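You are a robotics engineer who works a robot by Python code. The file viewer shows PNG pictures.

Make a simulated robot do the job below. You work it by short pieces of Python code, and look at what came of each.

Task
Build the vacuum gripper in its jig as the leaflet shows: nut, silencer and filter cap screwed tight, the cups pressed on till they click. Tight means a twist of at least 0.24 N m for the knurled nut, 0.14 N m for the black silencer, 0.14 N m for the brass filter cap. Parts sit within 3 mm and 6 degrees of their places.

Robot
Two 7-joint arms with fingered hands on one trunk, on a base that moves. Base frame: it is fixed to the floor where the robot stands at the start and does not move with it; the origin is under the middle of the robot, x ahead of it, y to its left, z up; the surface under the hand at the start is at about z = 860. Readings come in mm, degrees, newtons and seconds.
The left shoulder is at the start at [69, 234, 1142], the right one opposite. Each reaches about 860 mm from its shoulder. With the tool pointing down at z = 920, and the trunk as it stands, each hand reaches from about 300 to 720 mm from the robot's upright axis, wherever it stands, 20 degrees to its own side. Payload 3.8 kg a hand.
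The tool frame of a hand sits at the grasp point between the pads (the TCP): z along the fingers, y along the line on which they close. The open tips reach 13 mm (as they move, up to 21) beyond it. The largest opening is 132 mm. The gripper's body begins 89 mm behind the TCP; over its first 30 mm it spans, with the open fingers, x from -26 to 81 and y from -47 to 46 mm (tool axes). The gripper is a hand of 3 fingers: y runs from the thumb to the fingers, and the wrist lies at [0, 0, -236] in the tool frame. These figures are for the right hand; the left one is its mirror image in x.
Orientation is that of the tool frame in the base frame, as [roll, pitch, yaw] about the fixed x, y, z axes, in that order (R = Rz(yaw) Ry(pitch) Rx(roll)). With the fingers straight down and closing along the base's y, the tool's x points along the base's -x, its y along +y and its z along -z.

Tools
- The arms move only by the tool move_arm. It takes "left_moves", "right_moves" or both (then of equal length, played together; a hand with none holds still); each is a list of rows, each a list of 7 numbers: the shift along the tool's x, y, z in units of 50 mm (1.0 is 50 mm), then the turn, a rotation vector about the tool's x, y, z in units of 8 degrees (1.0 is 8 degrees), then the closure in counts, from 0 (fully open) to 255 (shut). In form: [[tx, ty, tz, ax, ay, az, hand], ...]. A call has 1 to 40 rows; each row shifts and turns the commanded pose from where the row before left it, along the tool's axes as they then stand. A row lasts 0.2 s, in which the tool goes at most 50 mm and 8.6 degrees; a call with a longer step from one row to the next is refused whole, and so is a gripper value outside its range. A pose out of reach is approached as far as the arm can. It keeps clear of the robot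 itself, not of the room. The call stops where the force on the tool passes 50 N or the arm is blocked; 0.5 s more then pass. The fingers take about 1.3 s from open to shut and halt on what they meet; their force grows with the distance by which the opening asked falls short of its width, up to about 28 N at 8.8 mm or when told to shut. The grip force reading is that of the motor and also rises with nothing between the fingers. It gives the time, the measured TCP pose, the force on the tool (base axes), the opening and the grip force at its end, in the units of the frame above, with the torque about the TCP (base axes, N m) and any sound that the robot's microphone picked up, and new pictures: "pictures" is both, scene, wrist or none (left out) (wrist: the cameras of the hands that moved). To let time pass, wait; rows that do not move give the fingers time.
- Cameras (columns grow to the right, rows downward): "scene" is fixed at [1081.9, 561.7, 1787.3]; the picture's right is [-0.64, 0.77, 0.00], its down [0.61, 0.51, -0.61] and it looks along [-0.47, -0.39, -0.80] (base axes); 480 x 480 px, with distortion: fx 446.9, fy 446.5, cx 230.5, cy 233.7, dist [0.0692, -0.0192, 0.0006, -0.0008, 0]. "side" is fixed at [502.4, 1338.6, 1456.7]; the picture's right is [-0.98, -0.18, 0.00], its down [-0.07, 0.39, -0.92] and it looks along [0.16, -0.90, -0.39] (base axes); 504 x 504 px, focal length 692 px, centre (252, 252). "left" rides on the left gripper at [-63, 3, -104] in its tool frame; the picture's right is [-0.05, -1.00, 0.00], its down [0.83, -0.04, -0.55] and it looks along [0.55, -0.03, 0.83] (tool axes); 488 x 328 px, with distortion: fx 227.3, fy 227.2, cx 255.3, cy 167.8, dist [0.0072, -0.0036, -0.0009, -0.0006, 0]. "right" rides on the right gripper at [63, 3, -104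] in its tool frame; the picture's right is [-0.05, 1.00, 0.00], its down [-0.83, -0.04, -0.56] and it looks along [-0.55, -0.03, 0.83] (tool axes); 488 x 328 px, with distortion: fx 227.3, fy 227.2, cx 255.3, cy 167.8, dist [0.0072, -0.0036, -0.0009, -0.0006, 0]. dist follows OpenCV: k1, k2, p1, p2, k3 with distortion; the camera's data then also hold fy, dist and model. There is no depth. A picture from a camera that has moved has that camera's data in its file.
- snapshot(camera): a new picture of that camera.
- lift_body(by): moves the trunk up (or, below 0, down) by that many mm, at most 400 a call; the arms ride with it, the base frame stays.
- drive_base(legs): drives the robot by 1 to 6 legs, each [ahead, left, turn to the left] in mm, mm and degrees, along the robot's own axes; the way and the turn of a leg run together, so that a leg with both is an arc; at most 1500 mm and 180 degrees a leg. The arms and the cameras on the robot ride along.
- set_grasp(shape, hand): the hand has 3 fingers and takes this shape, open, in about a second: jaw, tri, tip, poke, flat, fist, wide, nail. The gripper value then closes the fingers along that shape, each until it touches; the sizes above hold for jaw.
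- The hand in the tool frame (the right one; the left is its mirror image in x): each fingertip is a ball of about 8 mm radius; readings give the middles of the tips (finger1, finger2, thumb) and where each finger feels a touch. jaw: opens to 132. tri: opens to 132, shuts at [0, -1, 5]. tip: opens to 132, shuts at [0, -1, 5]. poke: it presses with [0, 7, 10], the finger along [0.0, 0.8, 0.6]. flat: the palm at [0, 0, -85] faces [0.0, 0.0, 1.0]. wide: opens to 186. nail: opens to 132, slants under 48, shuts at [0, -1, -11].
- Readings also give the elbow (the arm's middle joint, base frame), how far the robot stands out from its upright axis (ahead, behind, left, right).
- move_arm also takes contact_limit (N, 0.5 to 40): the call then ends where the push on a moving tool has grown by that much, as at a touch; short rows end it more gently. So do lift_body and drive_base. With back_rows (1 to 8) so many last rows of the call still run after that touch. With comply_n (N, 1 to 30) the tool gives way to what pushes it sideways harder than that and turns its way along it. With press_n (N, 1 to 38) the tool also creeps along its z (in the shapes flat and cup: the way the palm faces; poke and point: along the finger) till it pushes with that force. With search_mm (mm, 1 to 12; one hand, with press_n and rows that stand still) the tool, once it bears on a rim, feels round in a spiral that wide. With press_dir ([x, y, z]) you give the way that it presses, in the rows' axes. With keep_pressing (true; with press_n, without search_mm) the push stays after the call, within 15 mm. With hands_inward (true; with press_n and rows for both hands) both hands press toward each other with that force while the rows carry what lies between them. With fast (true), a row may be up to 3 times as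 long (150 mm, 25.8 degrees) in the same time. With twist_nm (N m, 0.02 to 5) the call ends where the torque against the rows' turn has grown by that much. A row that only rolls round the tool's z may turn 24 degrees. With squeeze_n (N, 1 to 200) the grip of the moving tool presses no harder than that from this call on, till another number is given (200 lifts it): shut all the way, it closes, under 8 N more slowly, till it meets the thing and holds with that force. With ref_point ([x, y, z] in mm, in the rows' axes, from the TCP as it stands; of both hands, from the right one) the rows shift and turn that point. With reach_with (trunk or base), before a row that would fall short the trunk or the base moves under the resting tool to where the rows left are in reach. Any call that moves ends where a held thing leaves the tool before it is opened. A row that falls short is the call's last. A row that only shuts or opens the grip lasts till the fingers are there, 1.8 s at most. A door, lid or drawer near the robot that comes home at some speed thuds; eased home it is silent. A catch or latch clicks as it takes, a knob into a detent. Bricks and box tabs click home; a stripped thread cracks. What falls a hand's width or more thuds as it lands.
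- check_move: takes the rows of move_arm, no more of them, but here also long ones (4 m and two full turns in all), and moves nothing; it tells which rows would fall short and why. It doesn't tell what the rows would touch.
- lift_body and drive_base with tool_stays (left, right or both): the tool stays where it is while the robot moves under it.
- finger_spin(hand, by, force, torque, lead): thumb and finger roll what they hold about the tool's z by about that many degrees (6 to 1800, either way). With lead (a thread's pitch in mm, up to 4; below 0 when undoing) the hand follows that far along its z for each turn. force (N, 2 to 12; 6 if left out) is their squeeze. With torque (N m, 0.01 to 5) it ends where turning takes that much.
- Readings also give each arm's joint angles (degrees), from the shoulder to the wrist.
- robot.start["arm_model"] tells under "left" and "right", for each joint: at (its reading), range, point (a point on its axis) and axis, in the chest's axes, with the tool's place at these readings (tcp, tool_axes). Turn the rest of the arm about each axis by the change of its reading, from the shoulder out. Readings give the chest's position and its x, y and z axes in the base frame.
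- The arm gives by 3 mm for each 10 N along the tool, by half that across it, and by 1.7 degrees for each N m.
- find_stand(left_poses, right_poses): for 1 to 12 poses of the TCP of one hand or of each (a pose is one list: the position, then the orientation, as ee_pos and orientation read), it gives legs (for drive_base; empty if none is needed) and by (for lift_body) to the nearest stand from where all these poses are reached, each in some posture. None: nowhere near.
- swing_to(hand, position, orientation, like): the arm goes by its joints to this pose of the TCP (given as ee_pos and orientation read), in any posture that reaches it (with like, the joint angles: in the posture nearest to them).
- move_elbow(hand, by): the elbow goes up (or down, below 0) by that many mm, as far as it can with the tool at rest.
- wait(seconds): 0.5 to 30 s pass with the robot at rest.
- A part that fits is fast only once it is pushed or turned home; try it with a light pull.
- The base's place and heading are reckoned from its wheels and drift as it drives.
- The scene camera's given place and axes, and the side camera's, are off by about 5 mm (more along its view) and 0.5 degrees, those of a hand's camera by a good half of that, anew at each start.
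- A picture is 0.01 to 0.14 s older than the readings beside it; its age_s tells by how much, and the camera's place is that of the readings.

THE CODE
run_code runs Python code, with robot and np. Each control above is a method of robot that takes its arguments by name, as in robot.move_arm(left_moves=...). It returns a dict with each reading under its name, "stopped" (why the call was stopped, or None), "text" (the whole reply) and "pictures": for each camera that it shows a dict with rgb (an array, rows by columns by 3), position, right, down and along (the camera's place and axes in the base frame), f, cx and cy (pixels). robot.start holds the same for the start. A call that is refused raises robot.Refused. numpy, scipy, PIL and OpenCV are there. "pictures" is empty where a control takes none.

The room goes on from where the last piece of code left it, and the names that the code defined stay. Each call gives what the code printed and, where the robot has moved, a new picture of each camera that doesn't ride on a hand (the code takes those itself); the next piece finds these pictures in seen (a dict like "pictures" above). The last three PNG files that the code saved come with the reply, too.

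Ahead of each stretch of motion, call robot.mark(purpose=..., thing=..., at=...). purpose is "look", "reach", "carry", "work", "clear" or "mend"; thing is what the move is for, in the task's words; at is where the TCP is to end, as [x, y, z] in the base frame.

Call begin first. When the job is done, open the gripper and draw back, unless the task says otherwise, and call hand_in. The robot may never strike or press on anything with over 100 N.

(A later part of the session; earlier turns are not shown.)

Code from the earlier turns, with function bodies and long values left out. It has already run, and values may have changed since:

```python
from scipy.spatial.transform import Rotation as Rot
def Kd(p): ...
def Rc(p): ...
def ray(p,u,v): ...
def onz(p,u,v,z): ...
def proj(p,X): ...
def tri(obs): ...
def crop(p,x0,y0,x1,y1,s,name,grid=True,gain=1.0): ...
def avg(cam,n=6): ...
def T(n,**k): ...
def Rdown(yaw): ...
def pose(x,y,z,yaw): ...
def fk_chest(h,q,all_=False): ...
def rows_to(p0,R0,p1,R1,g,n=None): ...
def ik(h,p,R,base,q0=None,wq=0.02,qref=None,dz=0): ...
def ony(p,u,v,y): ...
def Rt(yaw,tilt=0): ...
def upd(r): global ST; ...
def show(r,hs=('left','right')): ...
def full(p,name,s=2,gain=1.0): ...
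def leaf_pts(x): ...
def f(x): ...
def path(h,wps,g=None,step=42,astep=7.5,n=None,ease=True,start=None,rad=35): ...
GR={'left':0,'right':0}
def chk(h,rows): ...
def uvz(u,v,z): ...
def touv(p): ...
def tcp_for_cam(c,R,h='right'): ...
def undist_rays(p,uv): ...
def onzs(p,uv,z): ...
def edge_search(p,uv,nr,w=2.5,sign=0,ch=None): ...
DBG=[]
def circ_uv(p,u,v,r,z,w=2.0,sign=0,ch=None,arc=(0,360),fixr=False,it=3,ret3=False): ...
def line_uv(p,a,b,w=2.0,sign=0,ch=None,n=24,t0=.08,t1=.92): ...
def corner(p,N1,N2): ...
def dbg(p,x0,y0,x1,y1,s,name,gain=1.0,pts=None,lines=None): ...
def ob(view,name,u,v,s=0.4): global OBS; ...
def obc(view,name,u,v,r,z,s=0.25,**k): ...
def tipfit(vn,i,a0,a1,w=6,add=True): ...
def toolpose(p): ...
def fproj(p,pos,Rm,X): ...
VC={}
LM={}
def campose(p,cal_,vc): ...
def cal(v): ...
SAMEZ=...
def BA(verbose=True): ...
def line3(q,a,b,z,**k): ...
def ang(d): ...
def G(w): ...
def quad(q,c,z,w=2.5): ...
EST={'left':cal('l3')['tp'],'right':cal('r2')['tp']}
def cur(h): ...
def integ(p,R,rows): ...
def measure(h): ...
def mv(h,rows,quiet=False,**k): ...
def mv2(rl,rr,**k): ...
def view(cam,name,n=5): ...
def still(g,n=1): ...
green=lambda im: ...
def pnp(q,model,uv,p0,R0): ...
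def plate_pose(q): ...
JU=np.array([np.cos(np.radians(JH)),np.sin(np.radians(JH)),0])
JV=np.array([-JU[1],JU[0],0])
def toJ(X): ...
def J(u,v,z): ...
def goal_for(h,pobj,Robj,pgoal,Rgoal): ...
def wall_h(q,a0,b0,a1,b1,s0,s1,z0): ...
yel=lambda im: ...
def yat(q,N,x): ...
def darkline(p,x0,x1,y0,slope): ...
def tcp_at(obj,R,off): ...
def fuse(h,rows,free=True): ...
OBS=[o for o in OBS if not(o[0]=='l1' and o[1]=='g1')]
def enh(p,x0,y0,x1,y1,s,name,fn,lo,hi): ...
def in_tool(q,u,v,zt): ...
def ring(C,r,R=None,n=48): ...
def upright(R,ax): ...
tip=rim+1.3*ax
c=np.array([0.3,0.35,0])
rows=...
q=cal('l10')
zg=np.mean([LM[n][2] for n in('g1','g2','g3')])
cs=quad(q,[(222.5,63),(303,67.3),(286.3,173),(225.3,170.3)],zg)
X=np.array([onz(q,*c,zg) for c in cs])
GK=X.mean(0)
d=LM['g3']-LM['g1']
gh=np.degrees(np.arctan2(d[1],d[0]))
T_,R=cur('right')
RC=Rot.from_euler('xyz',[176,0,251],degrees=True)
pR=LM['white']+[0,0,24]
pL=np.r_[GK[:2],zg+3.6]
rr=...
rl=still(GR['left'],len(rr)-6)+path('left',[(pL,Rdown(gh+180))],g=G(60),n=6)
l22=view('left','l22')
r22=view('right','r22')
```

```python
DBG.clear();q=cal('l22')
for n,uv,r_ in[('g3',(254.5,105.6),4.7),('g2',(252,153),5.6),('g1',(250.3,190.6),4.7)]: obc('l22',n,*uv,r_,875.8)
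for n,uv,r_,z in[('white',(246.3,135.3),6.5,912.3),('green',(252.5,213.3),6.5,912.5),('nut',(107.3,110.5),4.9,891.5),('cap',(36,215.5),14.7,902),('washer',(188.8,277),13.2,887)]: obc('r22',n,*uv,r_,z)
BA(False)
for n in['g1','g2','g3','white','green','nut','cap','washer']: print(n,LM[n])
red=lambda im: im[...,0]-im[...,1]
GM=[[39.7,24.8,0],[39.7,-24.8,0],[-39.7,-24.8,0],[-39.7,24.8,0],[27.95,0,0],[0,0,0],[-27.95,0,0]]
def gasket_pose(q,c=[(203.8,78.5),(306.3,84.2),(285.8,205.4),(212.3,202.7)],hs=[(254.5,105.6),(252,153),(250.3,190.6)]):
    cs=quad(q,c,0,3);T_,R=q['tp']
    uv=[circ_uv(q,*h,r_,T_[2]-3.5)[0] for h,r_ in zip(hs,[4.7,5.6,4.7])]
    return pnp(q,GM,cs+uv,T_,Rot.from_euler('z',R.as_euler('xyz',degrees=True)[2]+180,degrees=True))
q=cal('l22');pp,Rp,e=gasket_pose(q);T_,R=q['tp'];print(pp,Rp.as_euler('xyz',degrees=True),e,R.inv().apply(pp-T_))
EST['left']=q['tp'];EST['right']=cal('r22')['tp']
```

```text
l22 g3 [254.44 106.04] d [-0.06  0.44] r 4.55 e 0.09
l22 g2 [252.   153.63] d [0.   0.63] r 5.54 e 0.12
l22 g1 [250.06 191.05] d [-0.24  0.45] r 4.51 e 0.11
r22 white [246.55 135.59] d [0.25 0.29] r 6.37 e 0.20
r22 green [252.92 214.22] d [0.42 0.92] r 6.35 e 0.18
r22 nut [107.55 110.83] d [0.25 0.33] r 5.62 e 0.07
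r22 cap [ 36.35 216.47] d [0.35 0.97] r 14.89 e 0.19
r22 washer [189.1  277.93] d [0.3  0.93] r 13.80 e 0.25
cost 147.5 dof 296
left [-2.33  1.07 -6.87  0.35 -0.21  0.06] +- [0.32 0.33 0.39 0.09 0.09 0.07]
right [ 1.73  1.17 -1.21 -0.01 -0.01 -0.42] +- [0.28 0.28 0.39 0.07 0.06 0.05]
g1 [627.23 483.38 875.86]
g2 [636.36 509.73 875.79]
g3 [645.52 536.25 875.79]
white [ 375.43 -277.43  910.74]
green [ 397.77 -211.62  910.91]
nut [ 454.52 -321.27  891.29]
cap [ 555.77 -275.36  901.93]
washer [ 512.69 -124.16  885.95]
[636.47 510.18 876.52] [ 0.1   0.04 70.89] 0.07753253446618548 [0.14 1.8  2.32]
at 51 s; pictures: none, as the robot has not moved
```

```python
T_,R=cur('left')
robot.mark(purpose='carry',thing='red gasket',at=[619.8,92.7,896])
rows=path('left',[(T_+R.apply([0,1.0,-1.1]),None)],n=1)+still(255,1)
mv('left',rows,squeeze_n=10)
l23=view('left','l23');q=cal('l23');pp,Rp,e=gasket_pose(q,[(205.5,77.5),(308,83.2),(287.5,204.4),(214,201.7)],[(256,104.6),(253.7,152),(251.7,189.6)]);T_,R=q['tp'];print(pp,Rp.as_euler('xyz',degrees=True),e,R.inv().apply(pp-T_));full(l23,'a.png',2)
```

```text
stopped: None | clock 52.5
left pos [637.4, 510.2, 878.6] ori [179.9, -0.1, -108.9] F [0.2, 0.0, -0.2] M [-0.01, 0.0, 0.01] w 46.8 g 9.6
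   tips [[-11.9, 30.9, 5.3], [12.7, 30.7, 4.6], [-0.1, -31.2, 4.5]] q [92.0, 135.4, -97.7, 136.0, -84.5, 62.2, 26.0]
   extra {'left_touch': [[-11.5, 25.8, 4.2], [11.9, 25.2, 4.6], [0.7, -25.3, 2.9]], "left joints allow a turn about the tool's z of": [190.0, -140.0]}
   est [637.04 510.18 879.41] [ 179.97   -0.1  -109.01] innov [-0.69  0.36 -1.52] [-0.06  0.03  0.02] 0.35
[636.72 509.6  876.49] [-0.09 -0.62 70.63] 0.09046294561241994 [0.65 0.11 2.93]
at 52 s; pictures: scene, side, a.png
```

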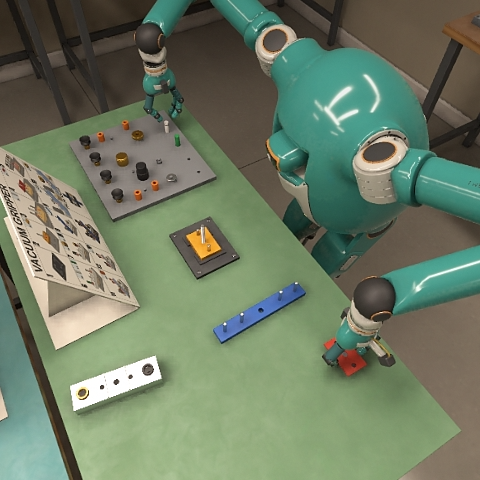

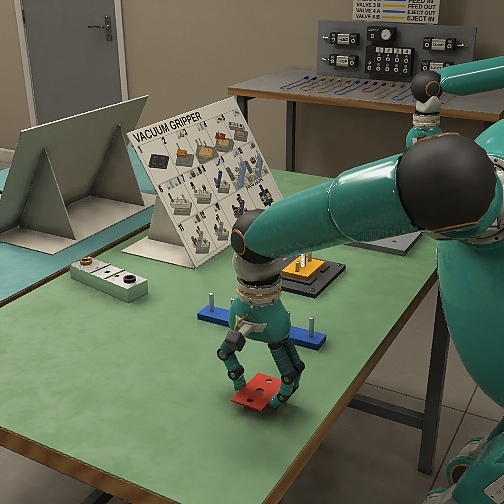

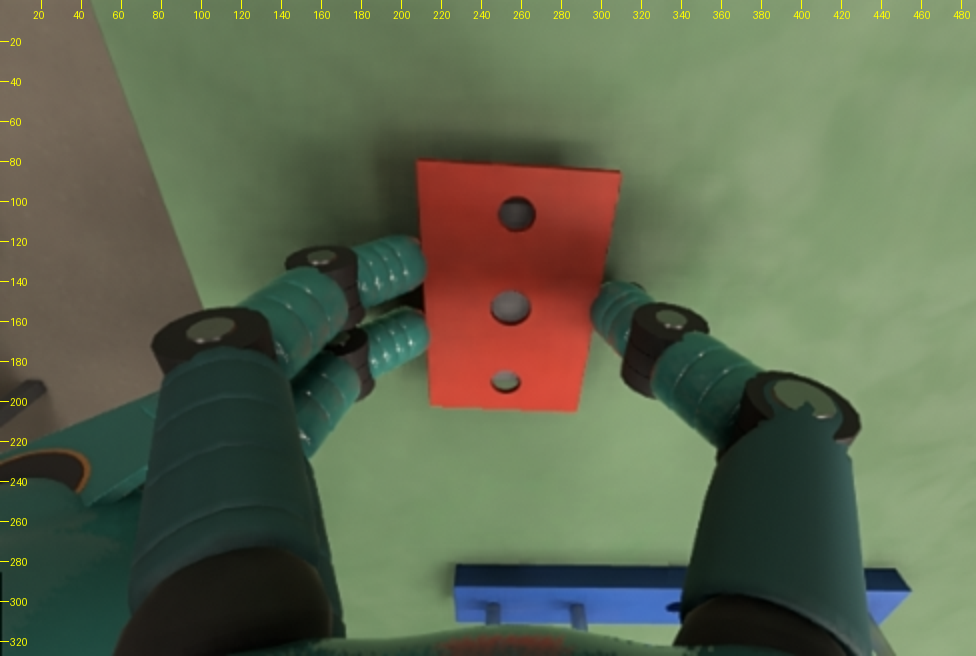

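```python
PH=np.degrees(np.arctan2(*(LM['PhL']-LM['PhR'])[[1,0]]));PC=(LM['PhL']+LM['PhR'])/2;print(PH,PC,LM['Pst'])
Tg,Rg=goal_for('left',pp,Rp,np.r_[PC[:2],962],Rot.from_euler('z',PH,degrees=True))
T_,R=cur('left')
rows=path('left',[(T_+[0,0,40],None),(T_*.6+Tg*.4+[0,0,55],None),(Tg+45*JV+[0,0,10],Rg),(Tg,None)],step=40,rad=25)
if chk('left',rows): mv('left',rows)
l24=view('left','l24',8);full(l24,'a.png',3)
```

```text
70.9717101047059 [619.83  92.71 884.89] [619.84  92.68 951.76]
13 rows: every row is in reach
left fingertips at the last pose, as now bent (base frame): [[594.0, 115.0, 958.0], [587.0, 92.0, 959.0], [649.0, 84.0, 959.0]]
stopped: None | clock 55.6
left pos [619.7, 95.1, 963.7] ori [-180.0, -0.5, -108.8] F [-0.1, 0.3, -0.5] M [0.0, -0.02, -0.04] w 46.5 g 10.8
   tips [[-11.9, 30.9, 5.3], [12.7, 30.7, 4.6], [-0.1, -31.2, 4.5]] q [112.7, 58.2, -75.5, 117.3, -78.1, 87.0, 91.8]
   extra {'left_touch': [[-10.7, 25.4, 5.3], [11.1, 25.0, 5.2], [0.1, -24.0, 4.1]], "left joints allow a turn about the tool's z of": [260.0, -80.0]}
   est [619.32  94.63 962.6 ] [-179.98   -0.55 -108.9 ] innov [-0.84  1.31 -2.31] [ 0.11 -0.2  -0.24] 1.0
at 56 s; pictures: scene, side, a.png
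```

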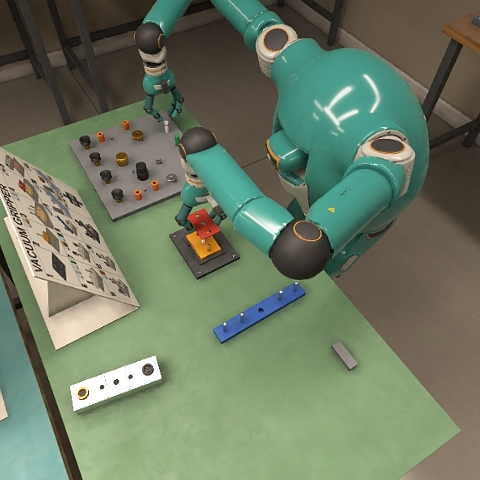

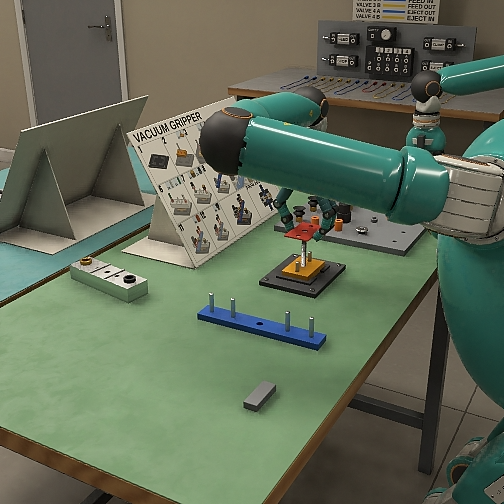

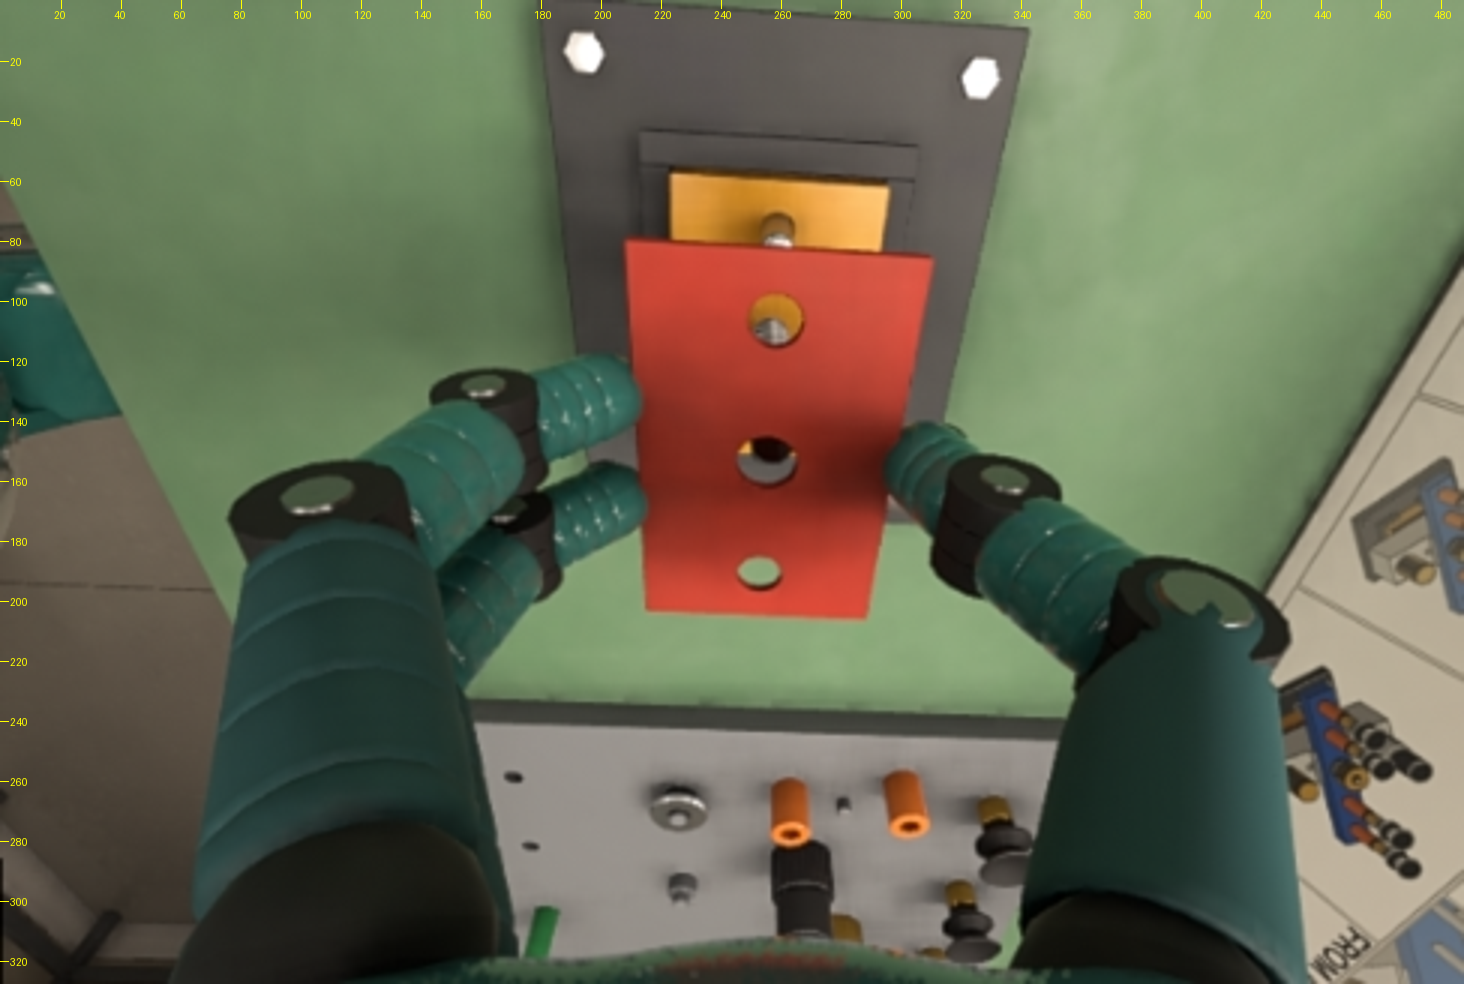

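```python
DBG.clear();q=cal('l24')
N1=line_uv(q,(222.8,57),(222.9,79),ch=yel);N2=line_uv(q,(223,56.8),(296,61.3),ch=yel,sign=1);N3=line_uv(q,(296,61.5),(293,83),ch=yel)
ob('l24','PA',*corner(q,N1,N2),.3);ob('l24','PB',*corner(q,N2,N3),.3)
Nr=line_uv(q,(342.5,10),(315,138),ch=green);Nn=line_uv(q,(230,1.5),(342,9),ch=green);ob('l24','jC',*corner(q,Nr,Nn),.3)
obc('l24','sp1',263,277.5,6.8,899.4,w=1.2);obc('l24','sp2',302.8,274.6,6.8,899.4,w=1.2)
BA(False);q=cal('l24');print(VC['l24']);EST['left']=q['tp']
GC=([(207.8,79.3),(310.3,85.2),(288.3,205.6),(214.7,202.7)],[(257.8,106.2),(255,153.4),(252.5,190.3)])
pp,Rp,e=gasket_pose(q,*GC);T_,R=q['tp'];print(pp,Rp.as_euler('xyz',degrees=True),e,R.inv().apply(pp-T_),LM['Pst'])
DBG.clear();dbg(q,235,60,280,170,12,'a.png',1.6,lines=[proj(q,ring(LM['Pst'],3.6)),proj(q,ring(LM['PhL'],4.3))])
```

```text
l24 sp1 [263.46 277.72] d [0.46 0.22] r 9.12 e 0.25
l24 sp2 [302.83 273.82] d [ 0.03 -0.78] r 6.65 e 0.14
cost 162.0 dof 306
left [-2.48  1.14 -6.89  0.35 -0.17  0.06] +- [0.31 0.33 0.38 0.08 0.08 0.06]
right [ 1.76  1.12 -1.2  -0.02 -0.02 -0.43] +- [0.28 0.28 0.39 0.07 0.06 0.05]
[-0.63  0.22  0.09 -0.03  0.01 -0.02]
[618.62  94.92 960.09] [ 0.12  0.54 70.77] 0.36868397288909227 [-0.07  0.1   2.61] [619.88  92.67 951.78]
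at 56 s; pictures: a.png
```

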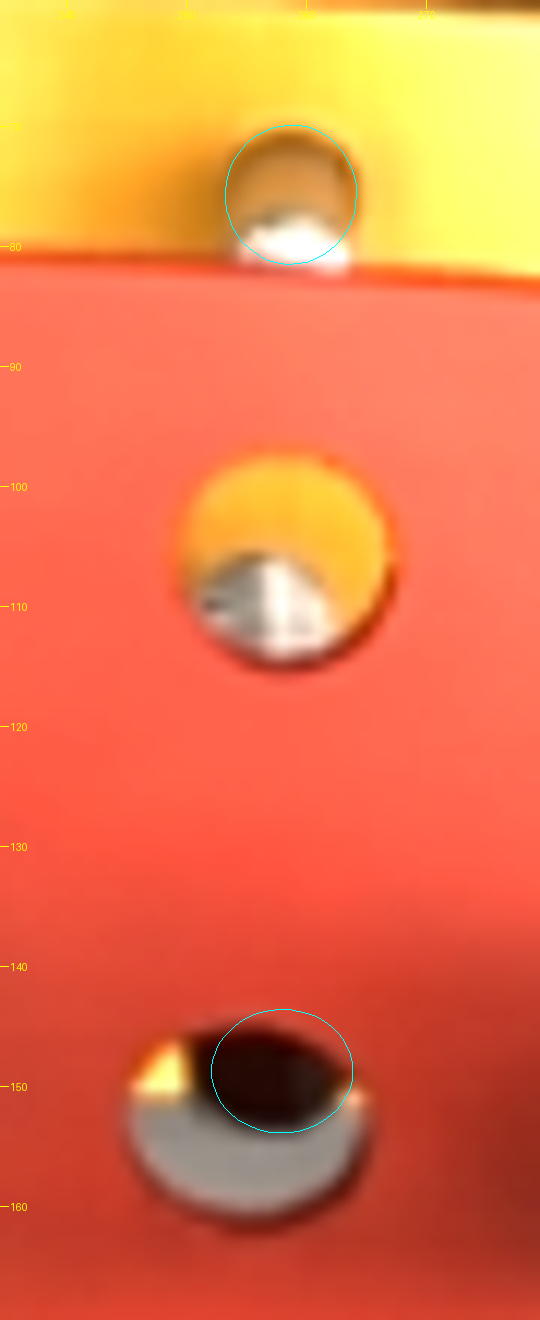

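```python
OBS=[o for o in OBS if not(o[0]=='l24' and o[1] in('sp1','sp2'))];BA(False)
redc=lambda im: 255*im[...,0]/(im[...,0]+2*im[...,1]+10)
def gasket_pose(q,c,hs):
    Ns=[line_uv(q,c[i],c[(i+1)%4],2,ch=redc,sign=1) for i in range(4)];cs=[corner(q,Ns[i-1],Ns[i]) for i in range(4)];T_,R=q['tp']
    uv=[circ_uv(q,*h,r_,T_[2]-3,ch=redc,sign=1,w=1.5)[0] for h,r_ in zip(hs,[4.6,5.5,4.6])]
    return pnp(q,GM,cs+uv,T_,Rot.from_euler('z',R.as_euler('xyz',degrees=True)[2]+180,degrees=True))
for v in('l23','l24'):
    q=cal(v);pp,Rp,e=gasket_pose(q,*GC);T_,R=q['tp'];print(pp,Rp.as_euler('xyz',degrees=True),e,R.inv().apply(pp-T_),(R.inv()*Rp).as_euler('xyz',degrees=True))
EST['left']=q['tp']
Tg,Rg=goal_for('left',pp,Rp,np.r_[LM['Pst'][:2],956.5],Rot.from_euler('z',PH,degrees=True));print(Tg,Rg.as_euler('xyz',degrees=True))
```

```text
cost 150.2 dof 302
left [-2.34  1.09 -6.86  0.33 -0.22  0.05] +- [0.32 0.33 0.38 0.08 0.09 0.06]
right [ 1.76  1.12 -1.24 -0.01 -0.02 -0.42] +- [0.28 0.28 0.39 0.07 0.06 0.05]
[636.83 510.61 877.59] [ 0.09 -1.33 70.64] 0.3924419802287443 [-0.34  0.34  1.82] [-179.94    1.43 -179.65]
[618.85  95.24 960.76] [-0.35 -0.78 71.01] 0.5591710363647433 [-0.49  0.09  1.66] [ 179.66    1.34 -179.91]
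[619.88  92.19 958.17] [ 179.66   -1.34 -108.93]
at 56 s; pictures: none, as the robot has not moved
```

```python
def gasket_pose(q,c,hs):
    cs=quad(q,c,0,2);T_,R=q['tp']
    uv=[circ_uv(q,*h,r_,T_[2]-3,w=1.5)[0] for h,r_ in zip(hs,[4.6,5.5,4.6])]
    return pnp(q,GM,cs+uv,T_,Rot.from_euler('z',R.as_euler('xyz',degrees=True)[2]+180,degrees=True))
q=cal('l23');pp,Rp,e=gasket_pose(q,*GC);T_,R=q['tp'];gt,gR=R.inv().apply(pp-T_),R.inv()*Rp;print(e,gt,gR.as_euler('xyz',degrees=True))
T_,R=cur('left')
Tg,Rg=goal_for('left',T_+R.apply(gt),R*gR,np.r_[LM['Pst'][:2],956.5],Rot.from_euler('z',PH,degrees=True));print(Tg,Rg.as_euler('xyz',degrees=True))
rows=path('left',[(Tg,Rg)],n=2,ease=False)+path('left',[(Tg+[0,0,-12],None)],n=3,ease=False,start=(Tg,Rg))
r=mv('left',rows,contact_limit=2.5)
l25=view('left','l25',6);crop(l25,190,50,330,215,7,'a.png',gain=1.3)
```

```text
0.1051580750575088 [0.6  0.16 2.87] [ 179.84    0.81 -179.61]
[620.3   93.21 959.36] [ 179.84   -0.8  -108.64]
stopped: stopped in row 5 (left hand): the force on the tool changed by as much as was asked; the commanded pose now lies on the row's line, as far along as the tool got | clock 57.0
left pos [623.1, 92.0, 955.9] ori [179.8, -0.9, -108.4] F [0.5, 0.5, 1.1] M [0.01, -0.04, -0.01] w 46.3 g 10.9
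   tips [[-11.9, 30.9, 5.3], [12.7, 30.7, 4.6], [-0.1, -31.2, 4.5]] q [111.7, 58.0, -75.7, 116.7, -78.9, 86.2, 91.5]
   extra {'left_touch': [[-10.9, 25.0, 5.3], [12.0, 25.0, 5.0], [0.6, -25.0, 3.7]], "left joints allow a turn about the tool's z of": [260.0, -80.0], 'stopped in row 5 (left hand)': "the force on the tool changed by as much as was asked; the commanded pose now lies on the row's line, as far along as the tool got"}
   est [622.63  92.14 956.43] [ 179.77   -0.96 -108.45] innov [ 2.33 -1.07  9.07] [-0.12  0.11  0.19] 1.0
at 57 s; pictures: scene, side, a.png
```

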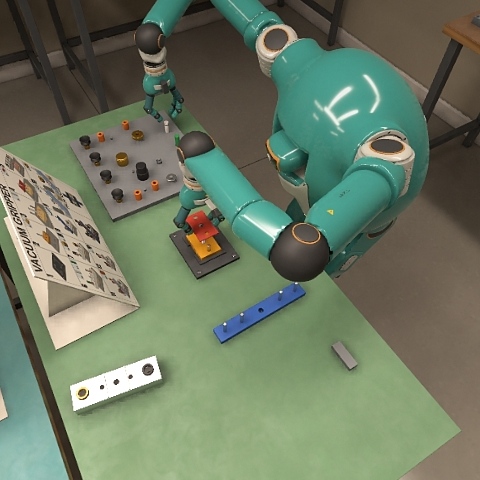

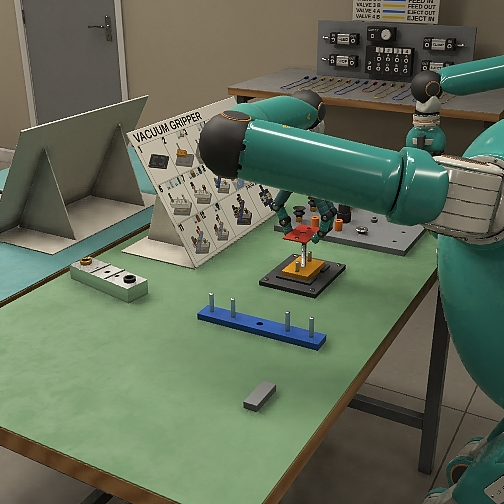

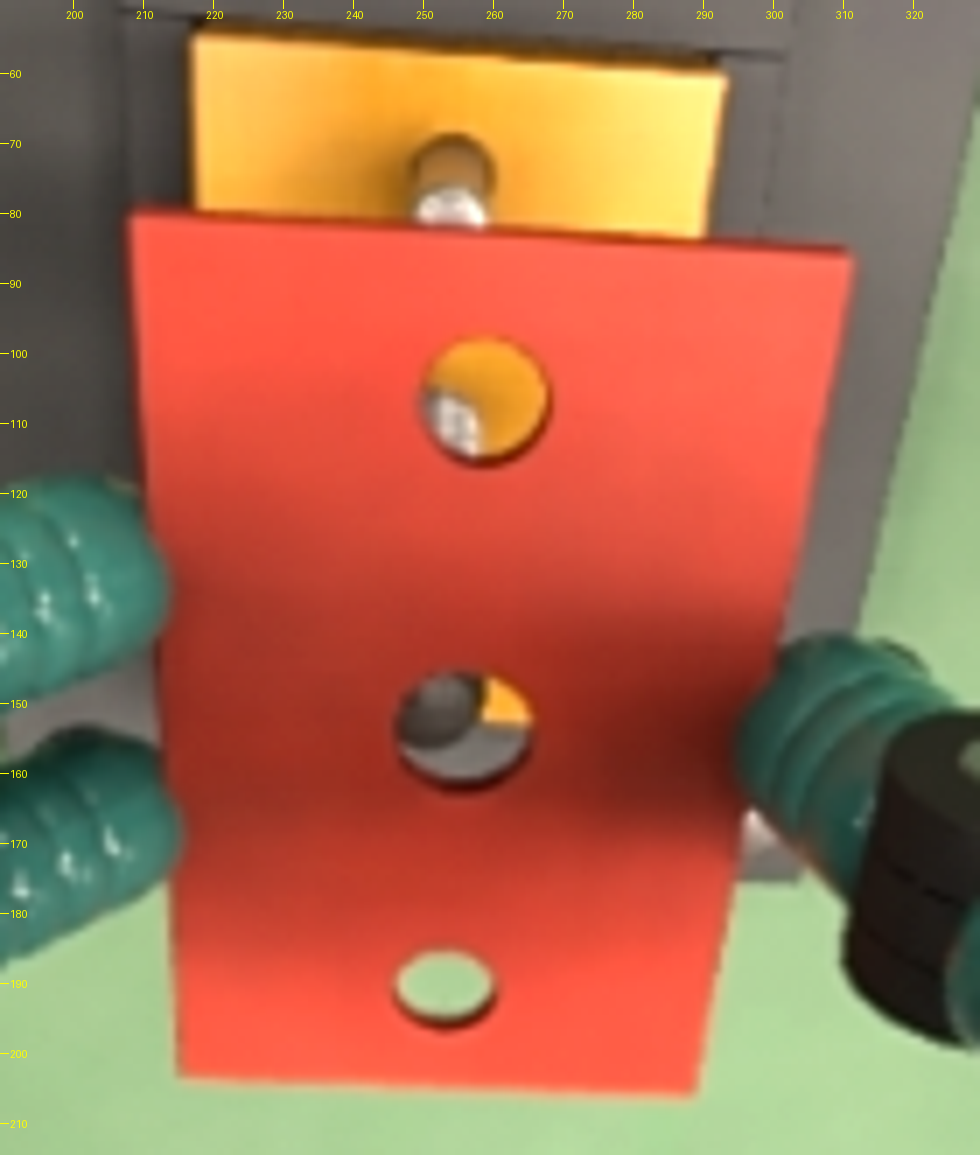

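```python
q=cal('l25');T_,R=q['tp'];pp,Rp,e=gasket_pose(q,*GC);print(pp,e,R.inv().apply(pp-T_))
stv=onz(q,251.3,150.6,951.8);print(stv,stv-pp)
c=np.r_[(stv-pp)[:2],0]
robot.mark(purpose='mend',thing='red gasket',at=(T_+c).tolist())
mv('left',path('left',[(T_+c*.3+[0,0,1.5],None),(T_+c+[0,0,1.0],None)],n=2,ease=False))
l26=view('left','l26',6);crop(l26,230,125,285,175,16,'a.png',gain=1.5)
```

```text
[622.82  92.16 954.34] 0.32325929336851544 [-0.12 -0.18  2.08]
[620.57  93.3  951.8 ] [-2.26  1.14 -2.54]
stopped: None | clock 57.7
left pos [620.4, 92.6, 957.3] ori [179.8, -0.9, -108.4] F [-0.5, -0.3, -0.4] M [0.01, 0.02, 0.03] w 46.3 g 10.0
   tips [[-11.9, 30.9, 5.3], [12.7, 30.7, 4.6], [-0.1, -31.2, 4.5]] q [111.9, 58.2, -75.6, 117.2, -78.7, 86.3, 92.0]
   extra {'left_touch': [[-11.5, 24.9, 5.1], [12.2, 24.4, 5.2], [0.5, -25.2, 4.6]], "left joints allow a turn about the tool's z of": [260.0, -80.0]}
   est [619.93  92.88 957.24] [ 179.77   -0.96 -108.42] innov [-0.82 -0.71 -0.34] [-0.02  0.    0.05] 0.55
at 58 s; pictures: scene, side, a.png
```

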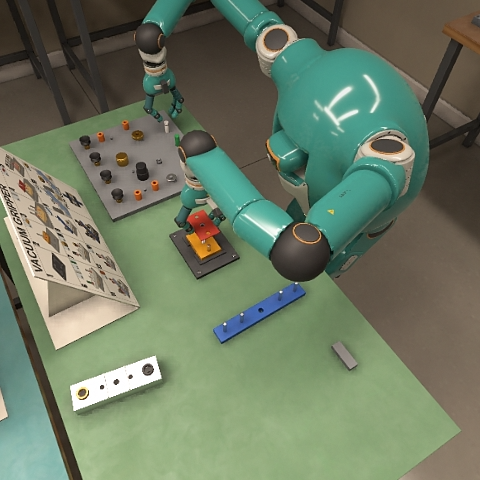

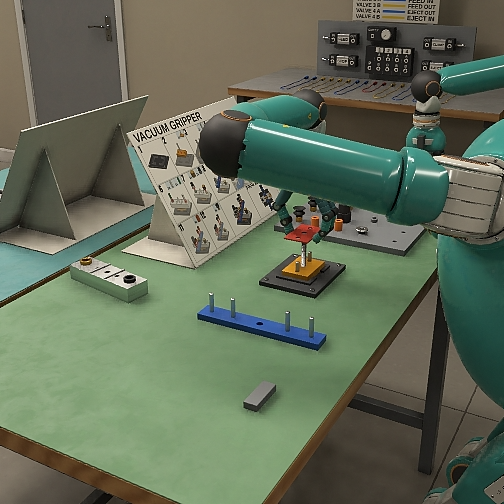

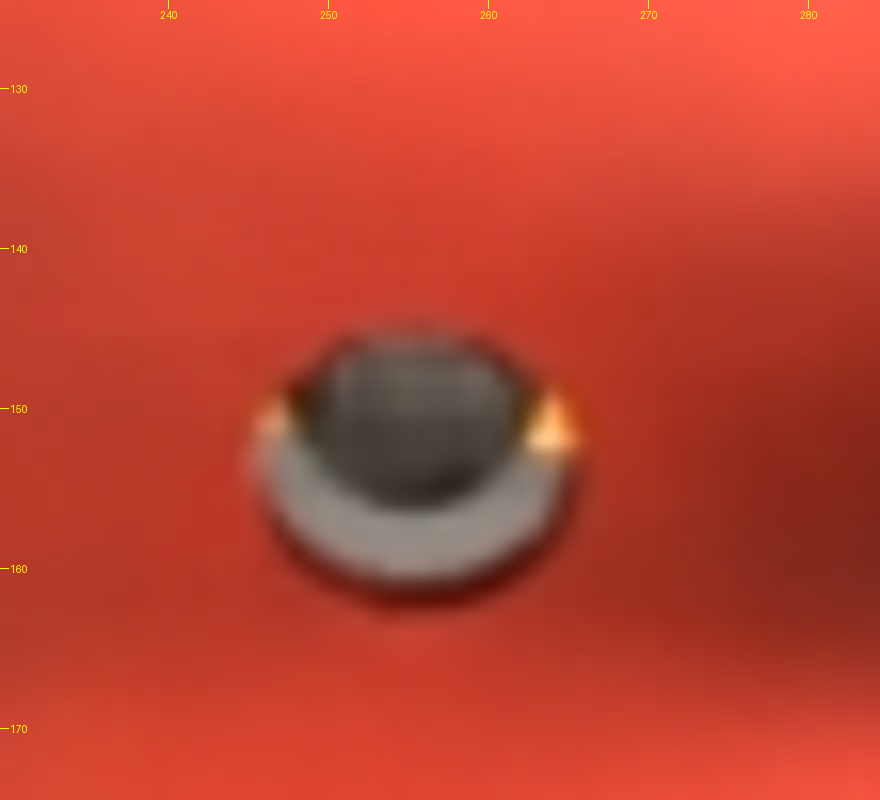

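```python
T_,R=cur('left');robot.mark(purpose='carry',thing='red gasket',at=[T_[0],T_[1],898])
r=mv('left',path('left',[(np.r_[T_[:2],913],None)],step=5,ease=False),contact_limit=3)
l27=view('left','l27',6);crop(l27,190,50,330,215,7,'a.png',gain=1.3)
```

```text
stopped: None | clock 59.9
left pos [619.3, 94.2, 912.9] ori [179.8, -0.9, -108.5] F [0.6, -0.5, -0.3] M [0.03, 0.01, 0.01] w 46.3 g 10.0
   tips [[-11.9, 30.9, 5.3], [12.7, 30.7, 4.6], [-0.1, -31.2, 4.5]] q [107.5, 56.8, -78.1, 118.4, -84.4, 83.0, 93.2]
   extra {'left_touch': [[-10.6, 25.6, 5.2], [12.0, 25.2, 4.3], [0.2, -25.1, 4.8]], "left joints allow a turn about the tool's z of": [260.0, -80.0]}
   est [618.77  94.03 913.47] [ 179.76   -0.95 -108.5 ] innov [-1.29  1.27  0.53] [ 0.01  0.01 -0.09] 0.9
at 60 s; pictures: scene, side, a.png
```

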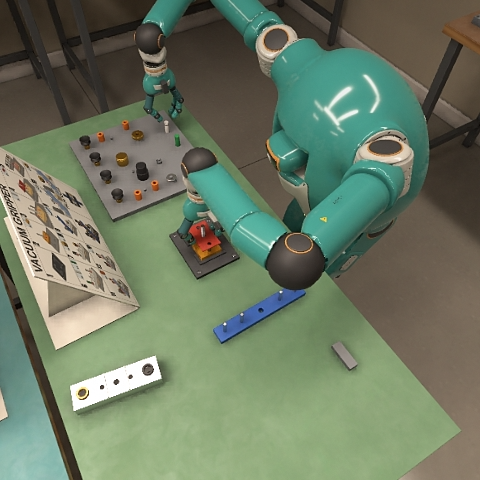

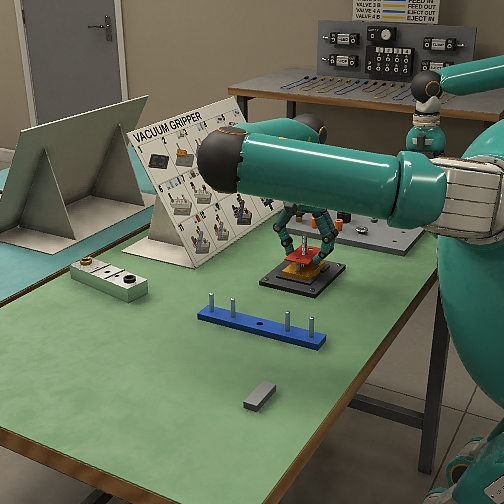

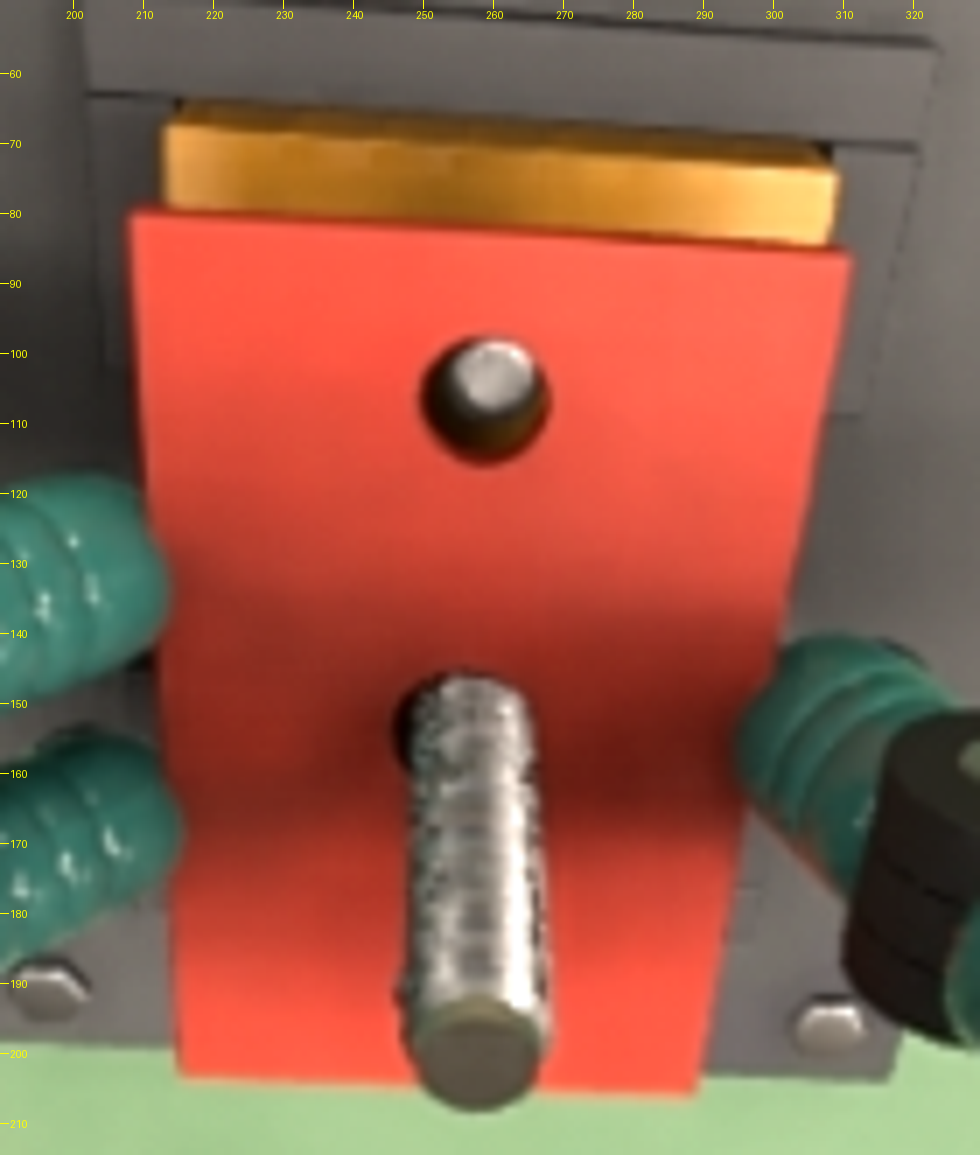

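```python
T_,R=cur('left');c=0.6*JU
r=mv('left',path('left',[(T_+c+[0,0,-2],None)],n=1)+path('left',[(np.r_[(T_+c)[:2],896.5],None)],step=4,ease=False,start=(T_+c+[0,0,-2],R)),contact_limit=3)
l28=view('left','l28',6);crop(l28,190,50,330,240,6,'a.png',gain=1.3)
```

```text
stopped: None | clock 61.2
left pos [618.9, 93.7, 896.4] ori [179.8, -0.9, -108.5] F [0.3, -0.9, 0.1] M [0.01, 0.0, 0.02] w 46.3 g 9.8
   tips [[-11.9, 30.9, 5.3], [12.7, 30.7, 4.6], [-0.1, -31.2, 4.5]] q [105.8, 56.2, -79.1, 118.2, -86.7, 81.8, 93.3]
   extra {'left_touch': [[-11.6, 25.0, 4.9], [12.1, 24.9, 5.1], [-0.9, -24.4, 4.1]], "left joints allow a turn about the tool's z of": [260.0, -80.0]}
   est [619.01  93.41 896.84] [ 179.76   -0.95 -108.51] innov [-0.59 -0.77  0.62] [ 0.   -0.01 -0.02] 0.55
at 61 s; pictures: scene, side, a.png
```

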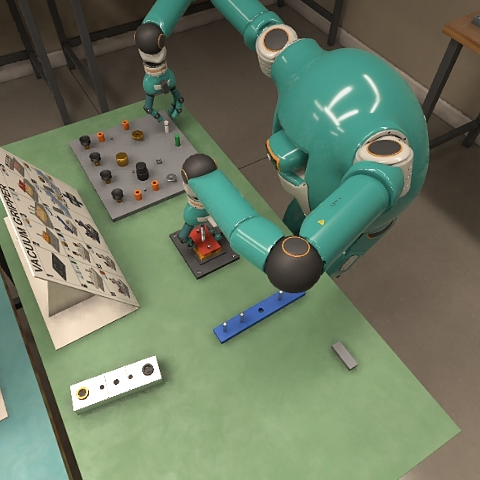

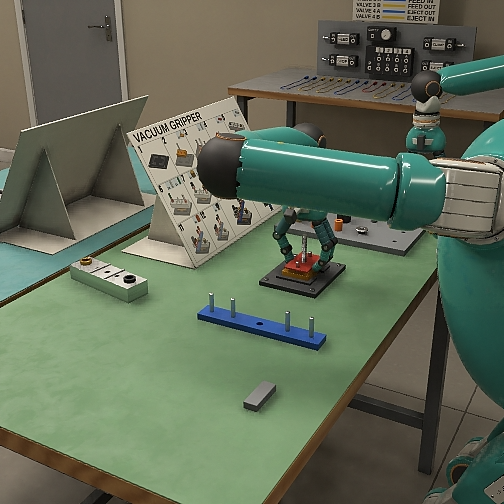

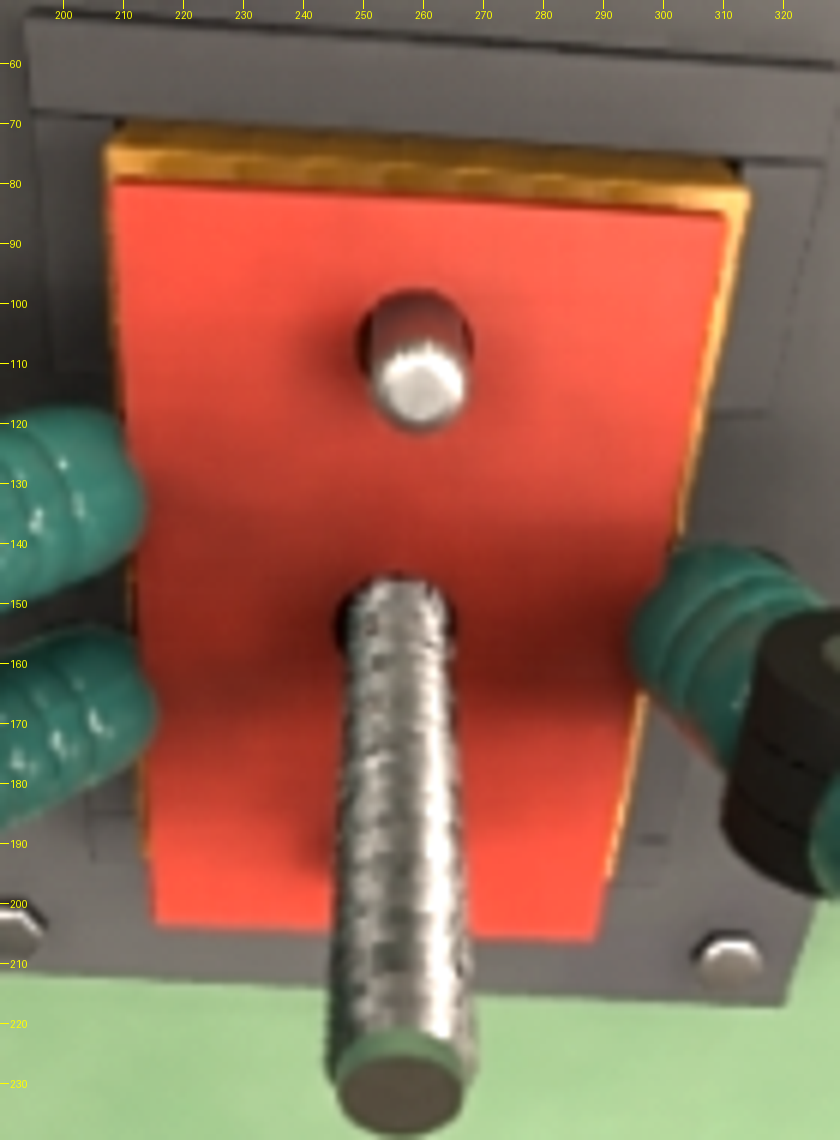

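```python
robot.mark(purpose='clear',thing='red gasket',at=[619,93,975])
mv('left',still(G(62),1),quiet=True)
l29=view('left','l29',6);crop(l29,190,50,330,240,5,'a.png',gain=1.3)
T_,R=cur('left');d=LM['wbr']-LM['wbk'];bh_=np.degrees(np.arctan2(d[1],d[0]));print(bh_,LM['wh'])
RB=Rt(bh_+180,-10);pB=np.r_[LM['wh'][:2],925]
rows=path('left',[(T_+[0,0,85],None),(uvz(690,440,985),Rt(205,-5)),(pB+[0,0,35],RB),(pB,None)],g=G(68),step=42,astep=8,rad=30)
if chk('left',rows):
    robot.mark(purpose='reach',thing='white block',at=[pB[0],pB[1],886])
    mv('left',rows);l30=view('left','l30',6);full(l30,'b.png',3)
```

```text
-29.369590012999417 [986.46 195.29 891.08]
17 rows: every row is in reach
left fingertips at the last pose, as now bent (base frame): [[1017.0, 223.0, 923.0], [996.0, 234.0, 918.0], [968.0, 160.0, 921.0]]
stopped: None | clock 66.2
left pos [987.5, 194.3, 925.2] ori [179.9, 10.1, 150.6] F [0.9, 1.0, -0.2] M [-0.01, 0.0, 0.01] w 67.2 g 0.0
   tips [[-12.0, 42.2, 5.4], [12.4, 42.0, 4.4], [-0.6, -43.2, 3.6]] q [100.7, 55.2, -71.4, 46.8, -90.3, 81.5, -78.7]
   extra {"left joints allow a turn about the tool's z of": [90.0, -250.0]}
   est [986.01 194.77 925.22] [179.92  10.06 150.57] innov [-0.5  -0.57  0.24] [ 0.05 -0.11 -0.05] 0.9
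at 66 s; pictures: scene, side, a.png, b.png
```

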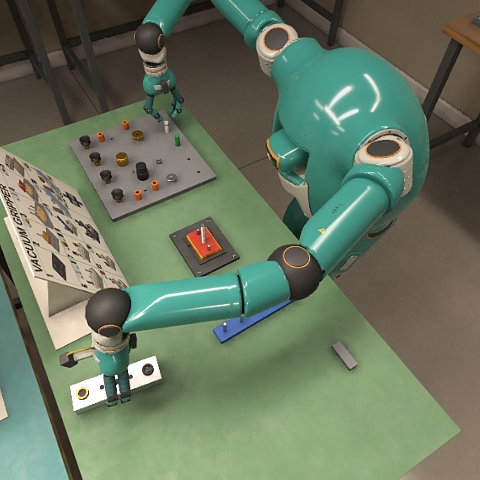

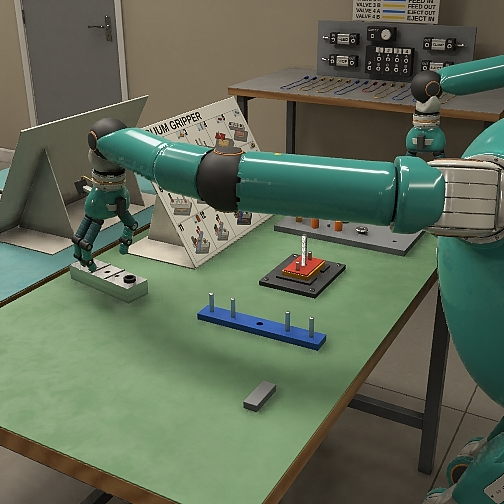

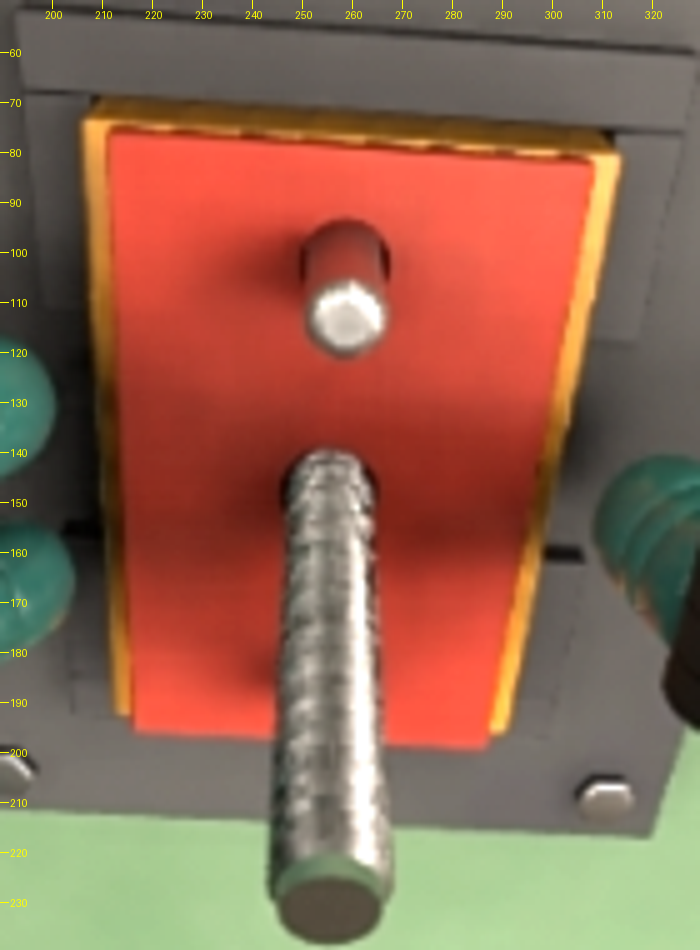

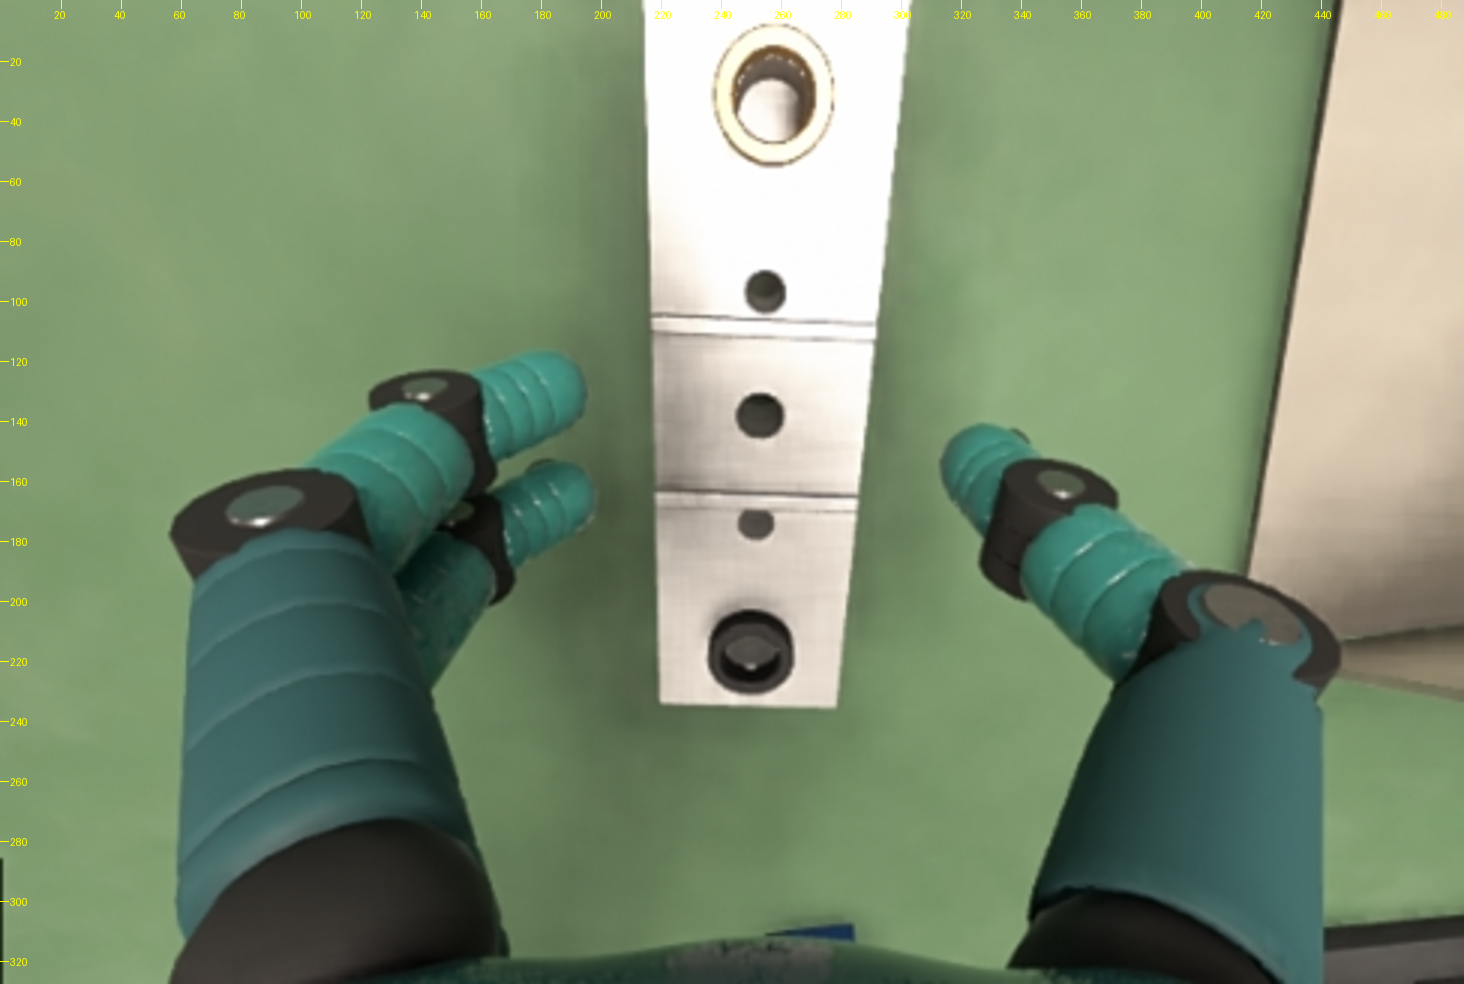

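```python
DBG.clear();q=cal('l30')
obc('l30','wh',253.2,138.2,5.2,891);obc('l30','wd1',254.8,96.7,4.3,891);obc('l30','wd2',251.7,174,4.3,891,arc=(95,265),s=.4)
obc('l30','wbr',257.3,31.3,7.5,897.5,arc=(80,280),s=.4);obc('l30','wbk',249.7,217.5,11,897.5,arc=(100,260),s=.4,w=1.5)
Nl=line_uv(q,(213.7,3),(219.2,233));Nr=line_uv(q,(303.3,3),(278.3,235));Ne=line_uv(q,(219.5,233.8),(278,235.5))
cA,cB=corner(q,Nl,Ne),corner(q,Nr,Ne);ob('l30','wA',*cA,.25);ob('l30','wB',*cB,.25)
ob('S','wB',155.2,354.5,.5);ob('S','wA',161.3,378,.5);ob('D','wB',146.8,279,.5);ob('D','wA',127.5,288.5,.5)
obc('rA','wd2',487-25.3,327-242.3,4.3,891,s=.6,w=1);ob('S','wd1',101.7,386.6,.5);ob('S','wd2',130,376.2,.5);ob('D','wd2',116.3,275.3,.5)
SAMEZ.append(['wh','wd1','wd2','wA','wB']);SAMEZ.append(['wbr','wbk'])
BA(False);q=cal('l30');EST['left']=q['tp']
for n in['wh','wd1','wd2','wA','wB','wbr','wbk']: print(n,LM[n],np.linalg.norm((LM[n]-LM['wh'])[:2]).round(2))
zb=LM['wh'][2];a=line3(q,(213.7,3),(219.2,233),zb);b=line3(q,(303.3,3),(278.3,235),zb);print(ang(a[1]),ang(b[1]),np.linalg.norm(LM['wA']-LM['wB']))
dbg(q,200,0,320,245,5,'a.png');crop(q,225,0,290,65,14,'b.png',gain=.9);crop(q,225,190,275,245,16,'c.png',gain=2)
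```

```text
l30 wh [252.92 138.27] d [-0.28  0.07] r 5.34 e 0.10
l30 wd1 [254.65  96.93] d [-0.15  0.23] r 4.27 e 0.09
l30 wd2 [251.57 174.13] d [-0.13  0.13] r 4.33 e 0.01
l30 wbr [258.38  31.86] d [1.08 0.56] r 7.16 e 0.16
l30 wbk [249.68 219.35] d [-0.02  1.85] r 11.04 e 0.03
rA wd2 [462.    84.97] d [0.3  0.27] r 4.06 e 0.06
cost 156.1 dof 327
left [-2.41  1.06 -6.93  0.32 -0.21  0.04] +- [0.31 0.33 0.38 0.08 0.09 0.06]
right [ 1.78  1.1  -1.28 -0.01 -0.01 -0.43] +- [0.27 0.27 0.38 0.06 0.06 0.05]
wh [986.57 195.53 890.7 ] 0.0
wd1 [1011.07  181.9   890.68] 28.04
wd2 [962.01 209.09 890.68] 28.06
wA [923.97 259.   890.67] 89.15
wB [899.71 215.15 890.68] 89.06
wbr [1042.35  163.96  897.92] 64.09
wbk [930.5  226.78 897.9 ] 64.19
-29.10284718214902 -29.174786043156054 50.115652938705594
at 66 s; pictures: a.png, b.png, c.png
```

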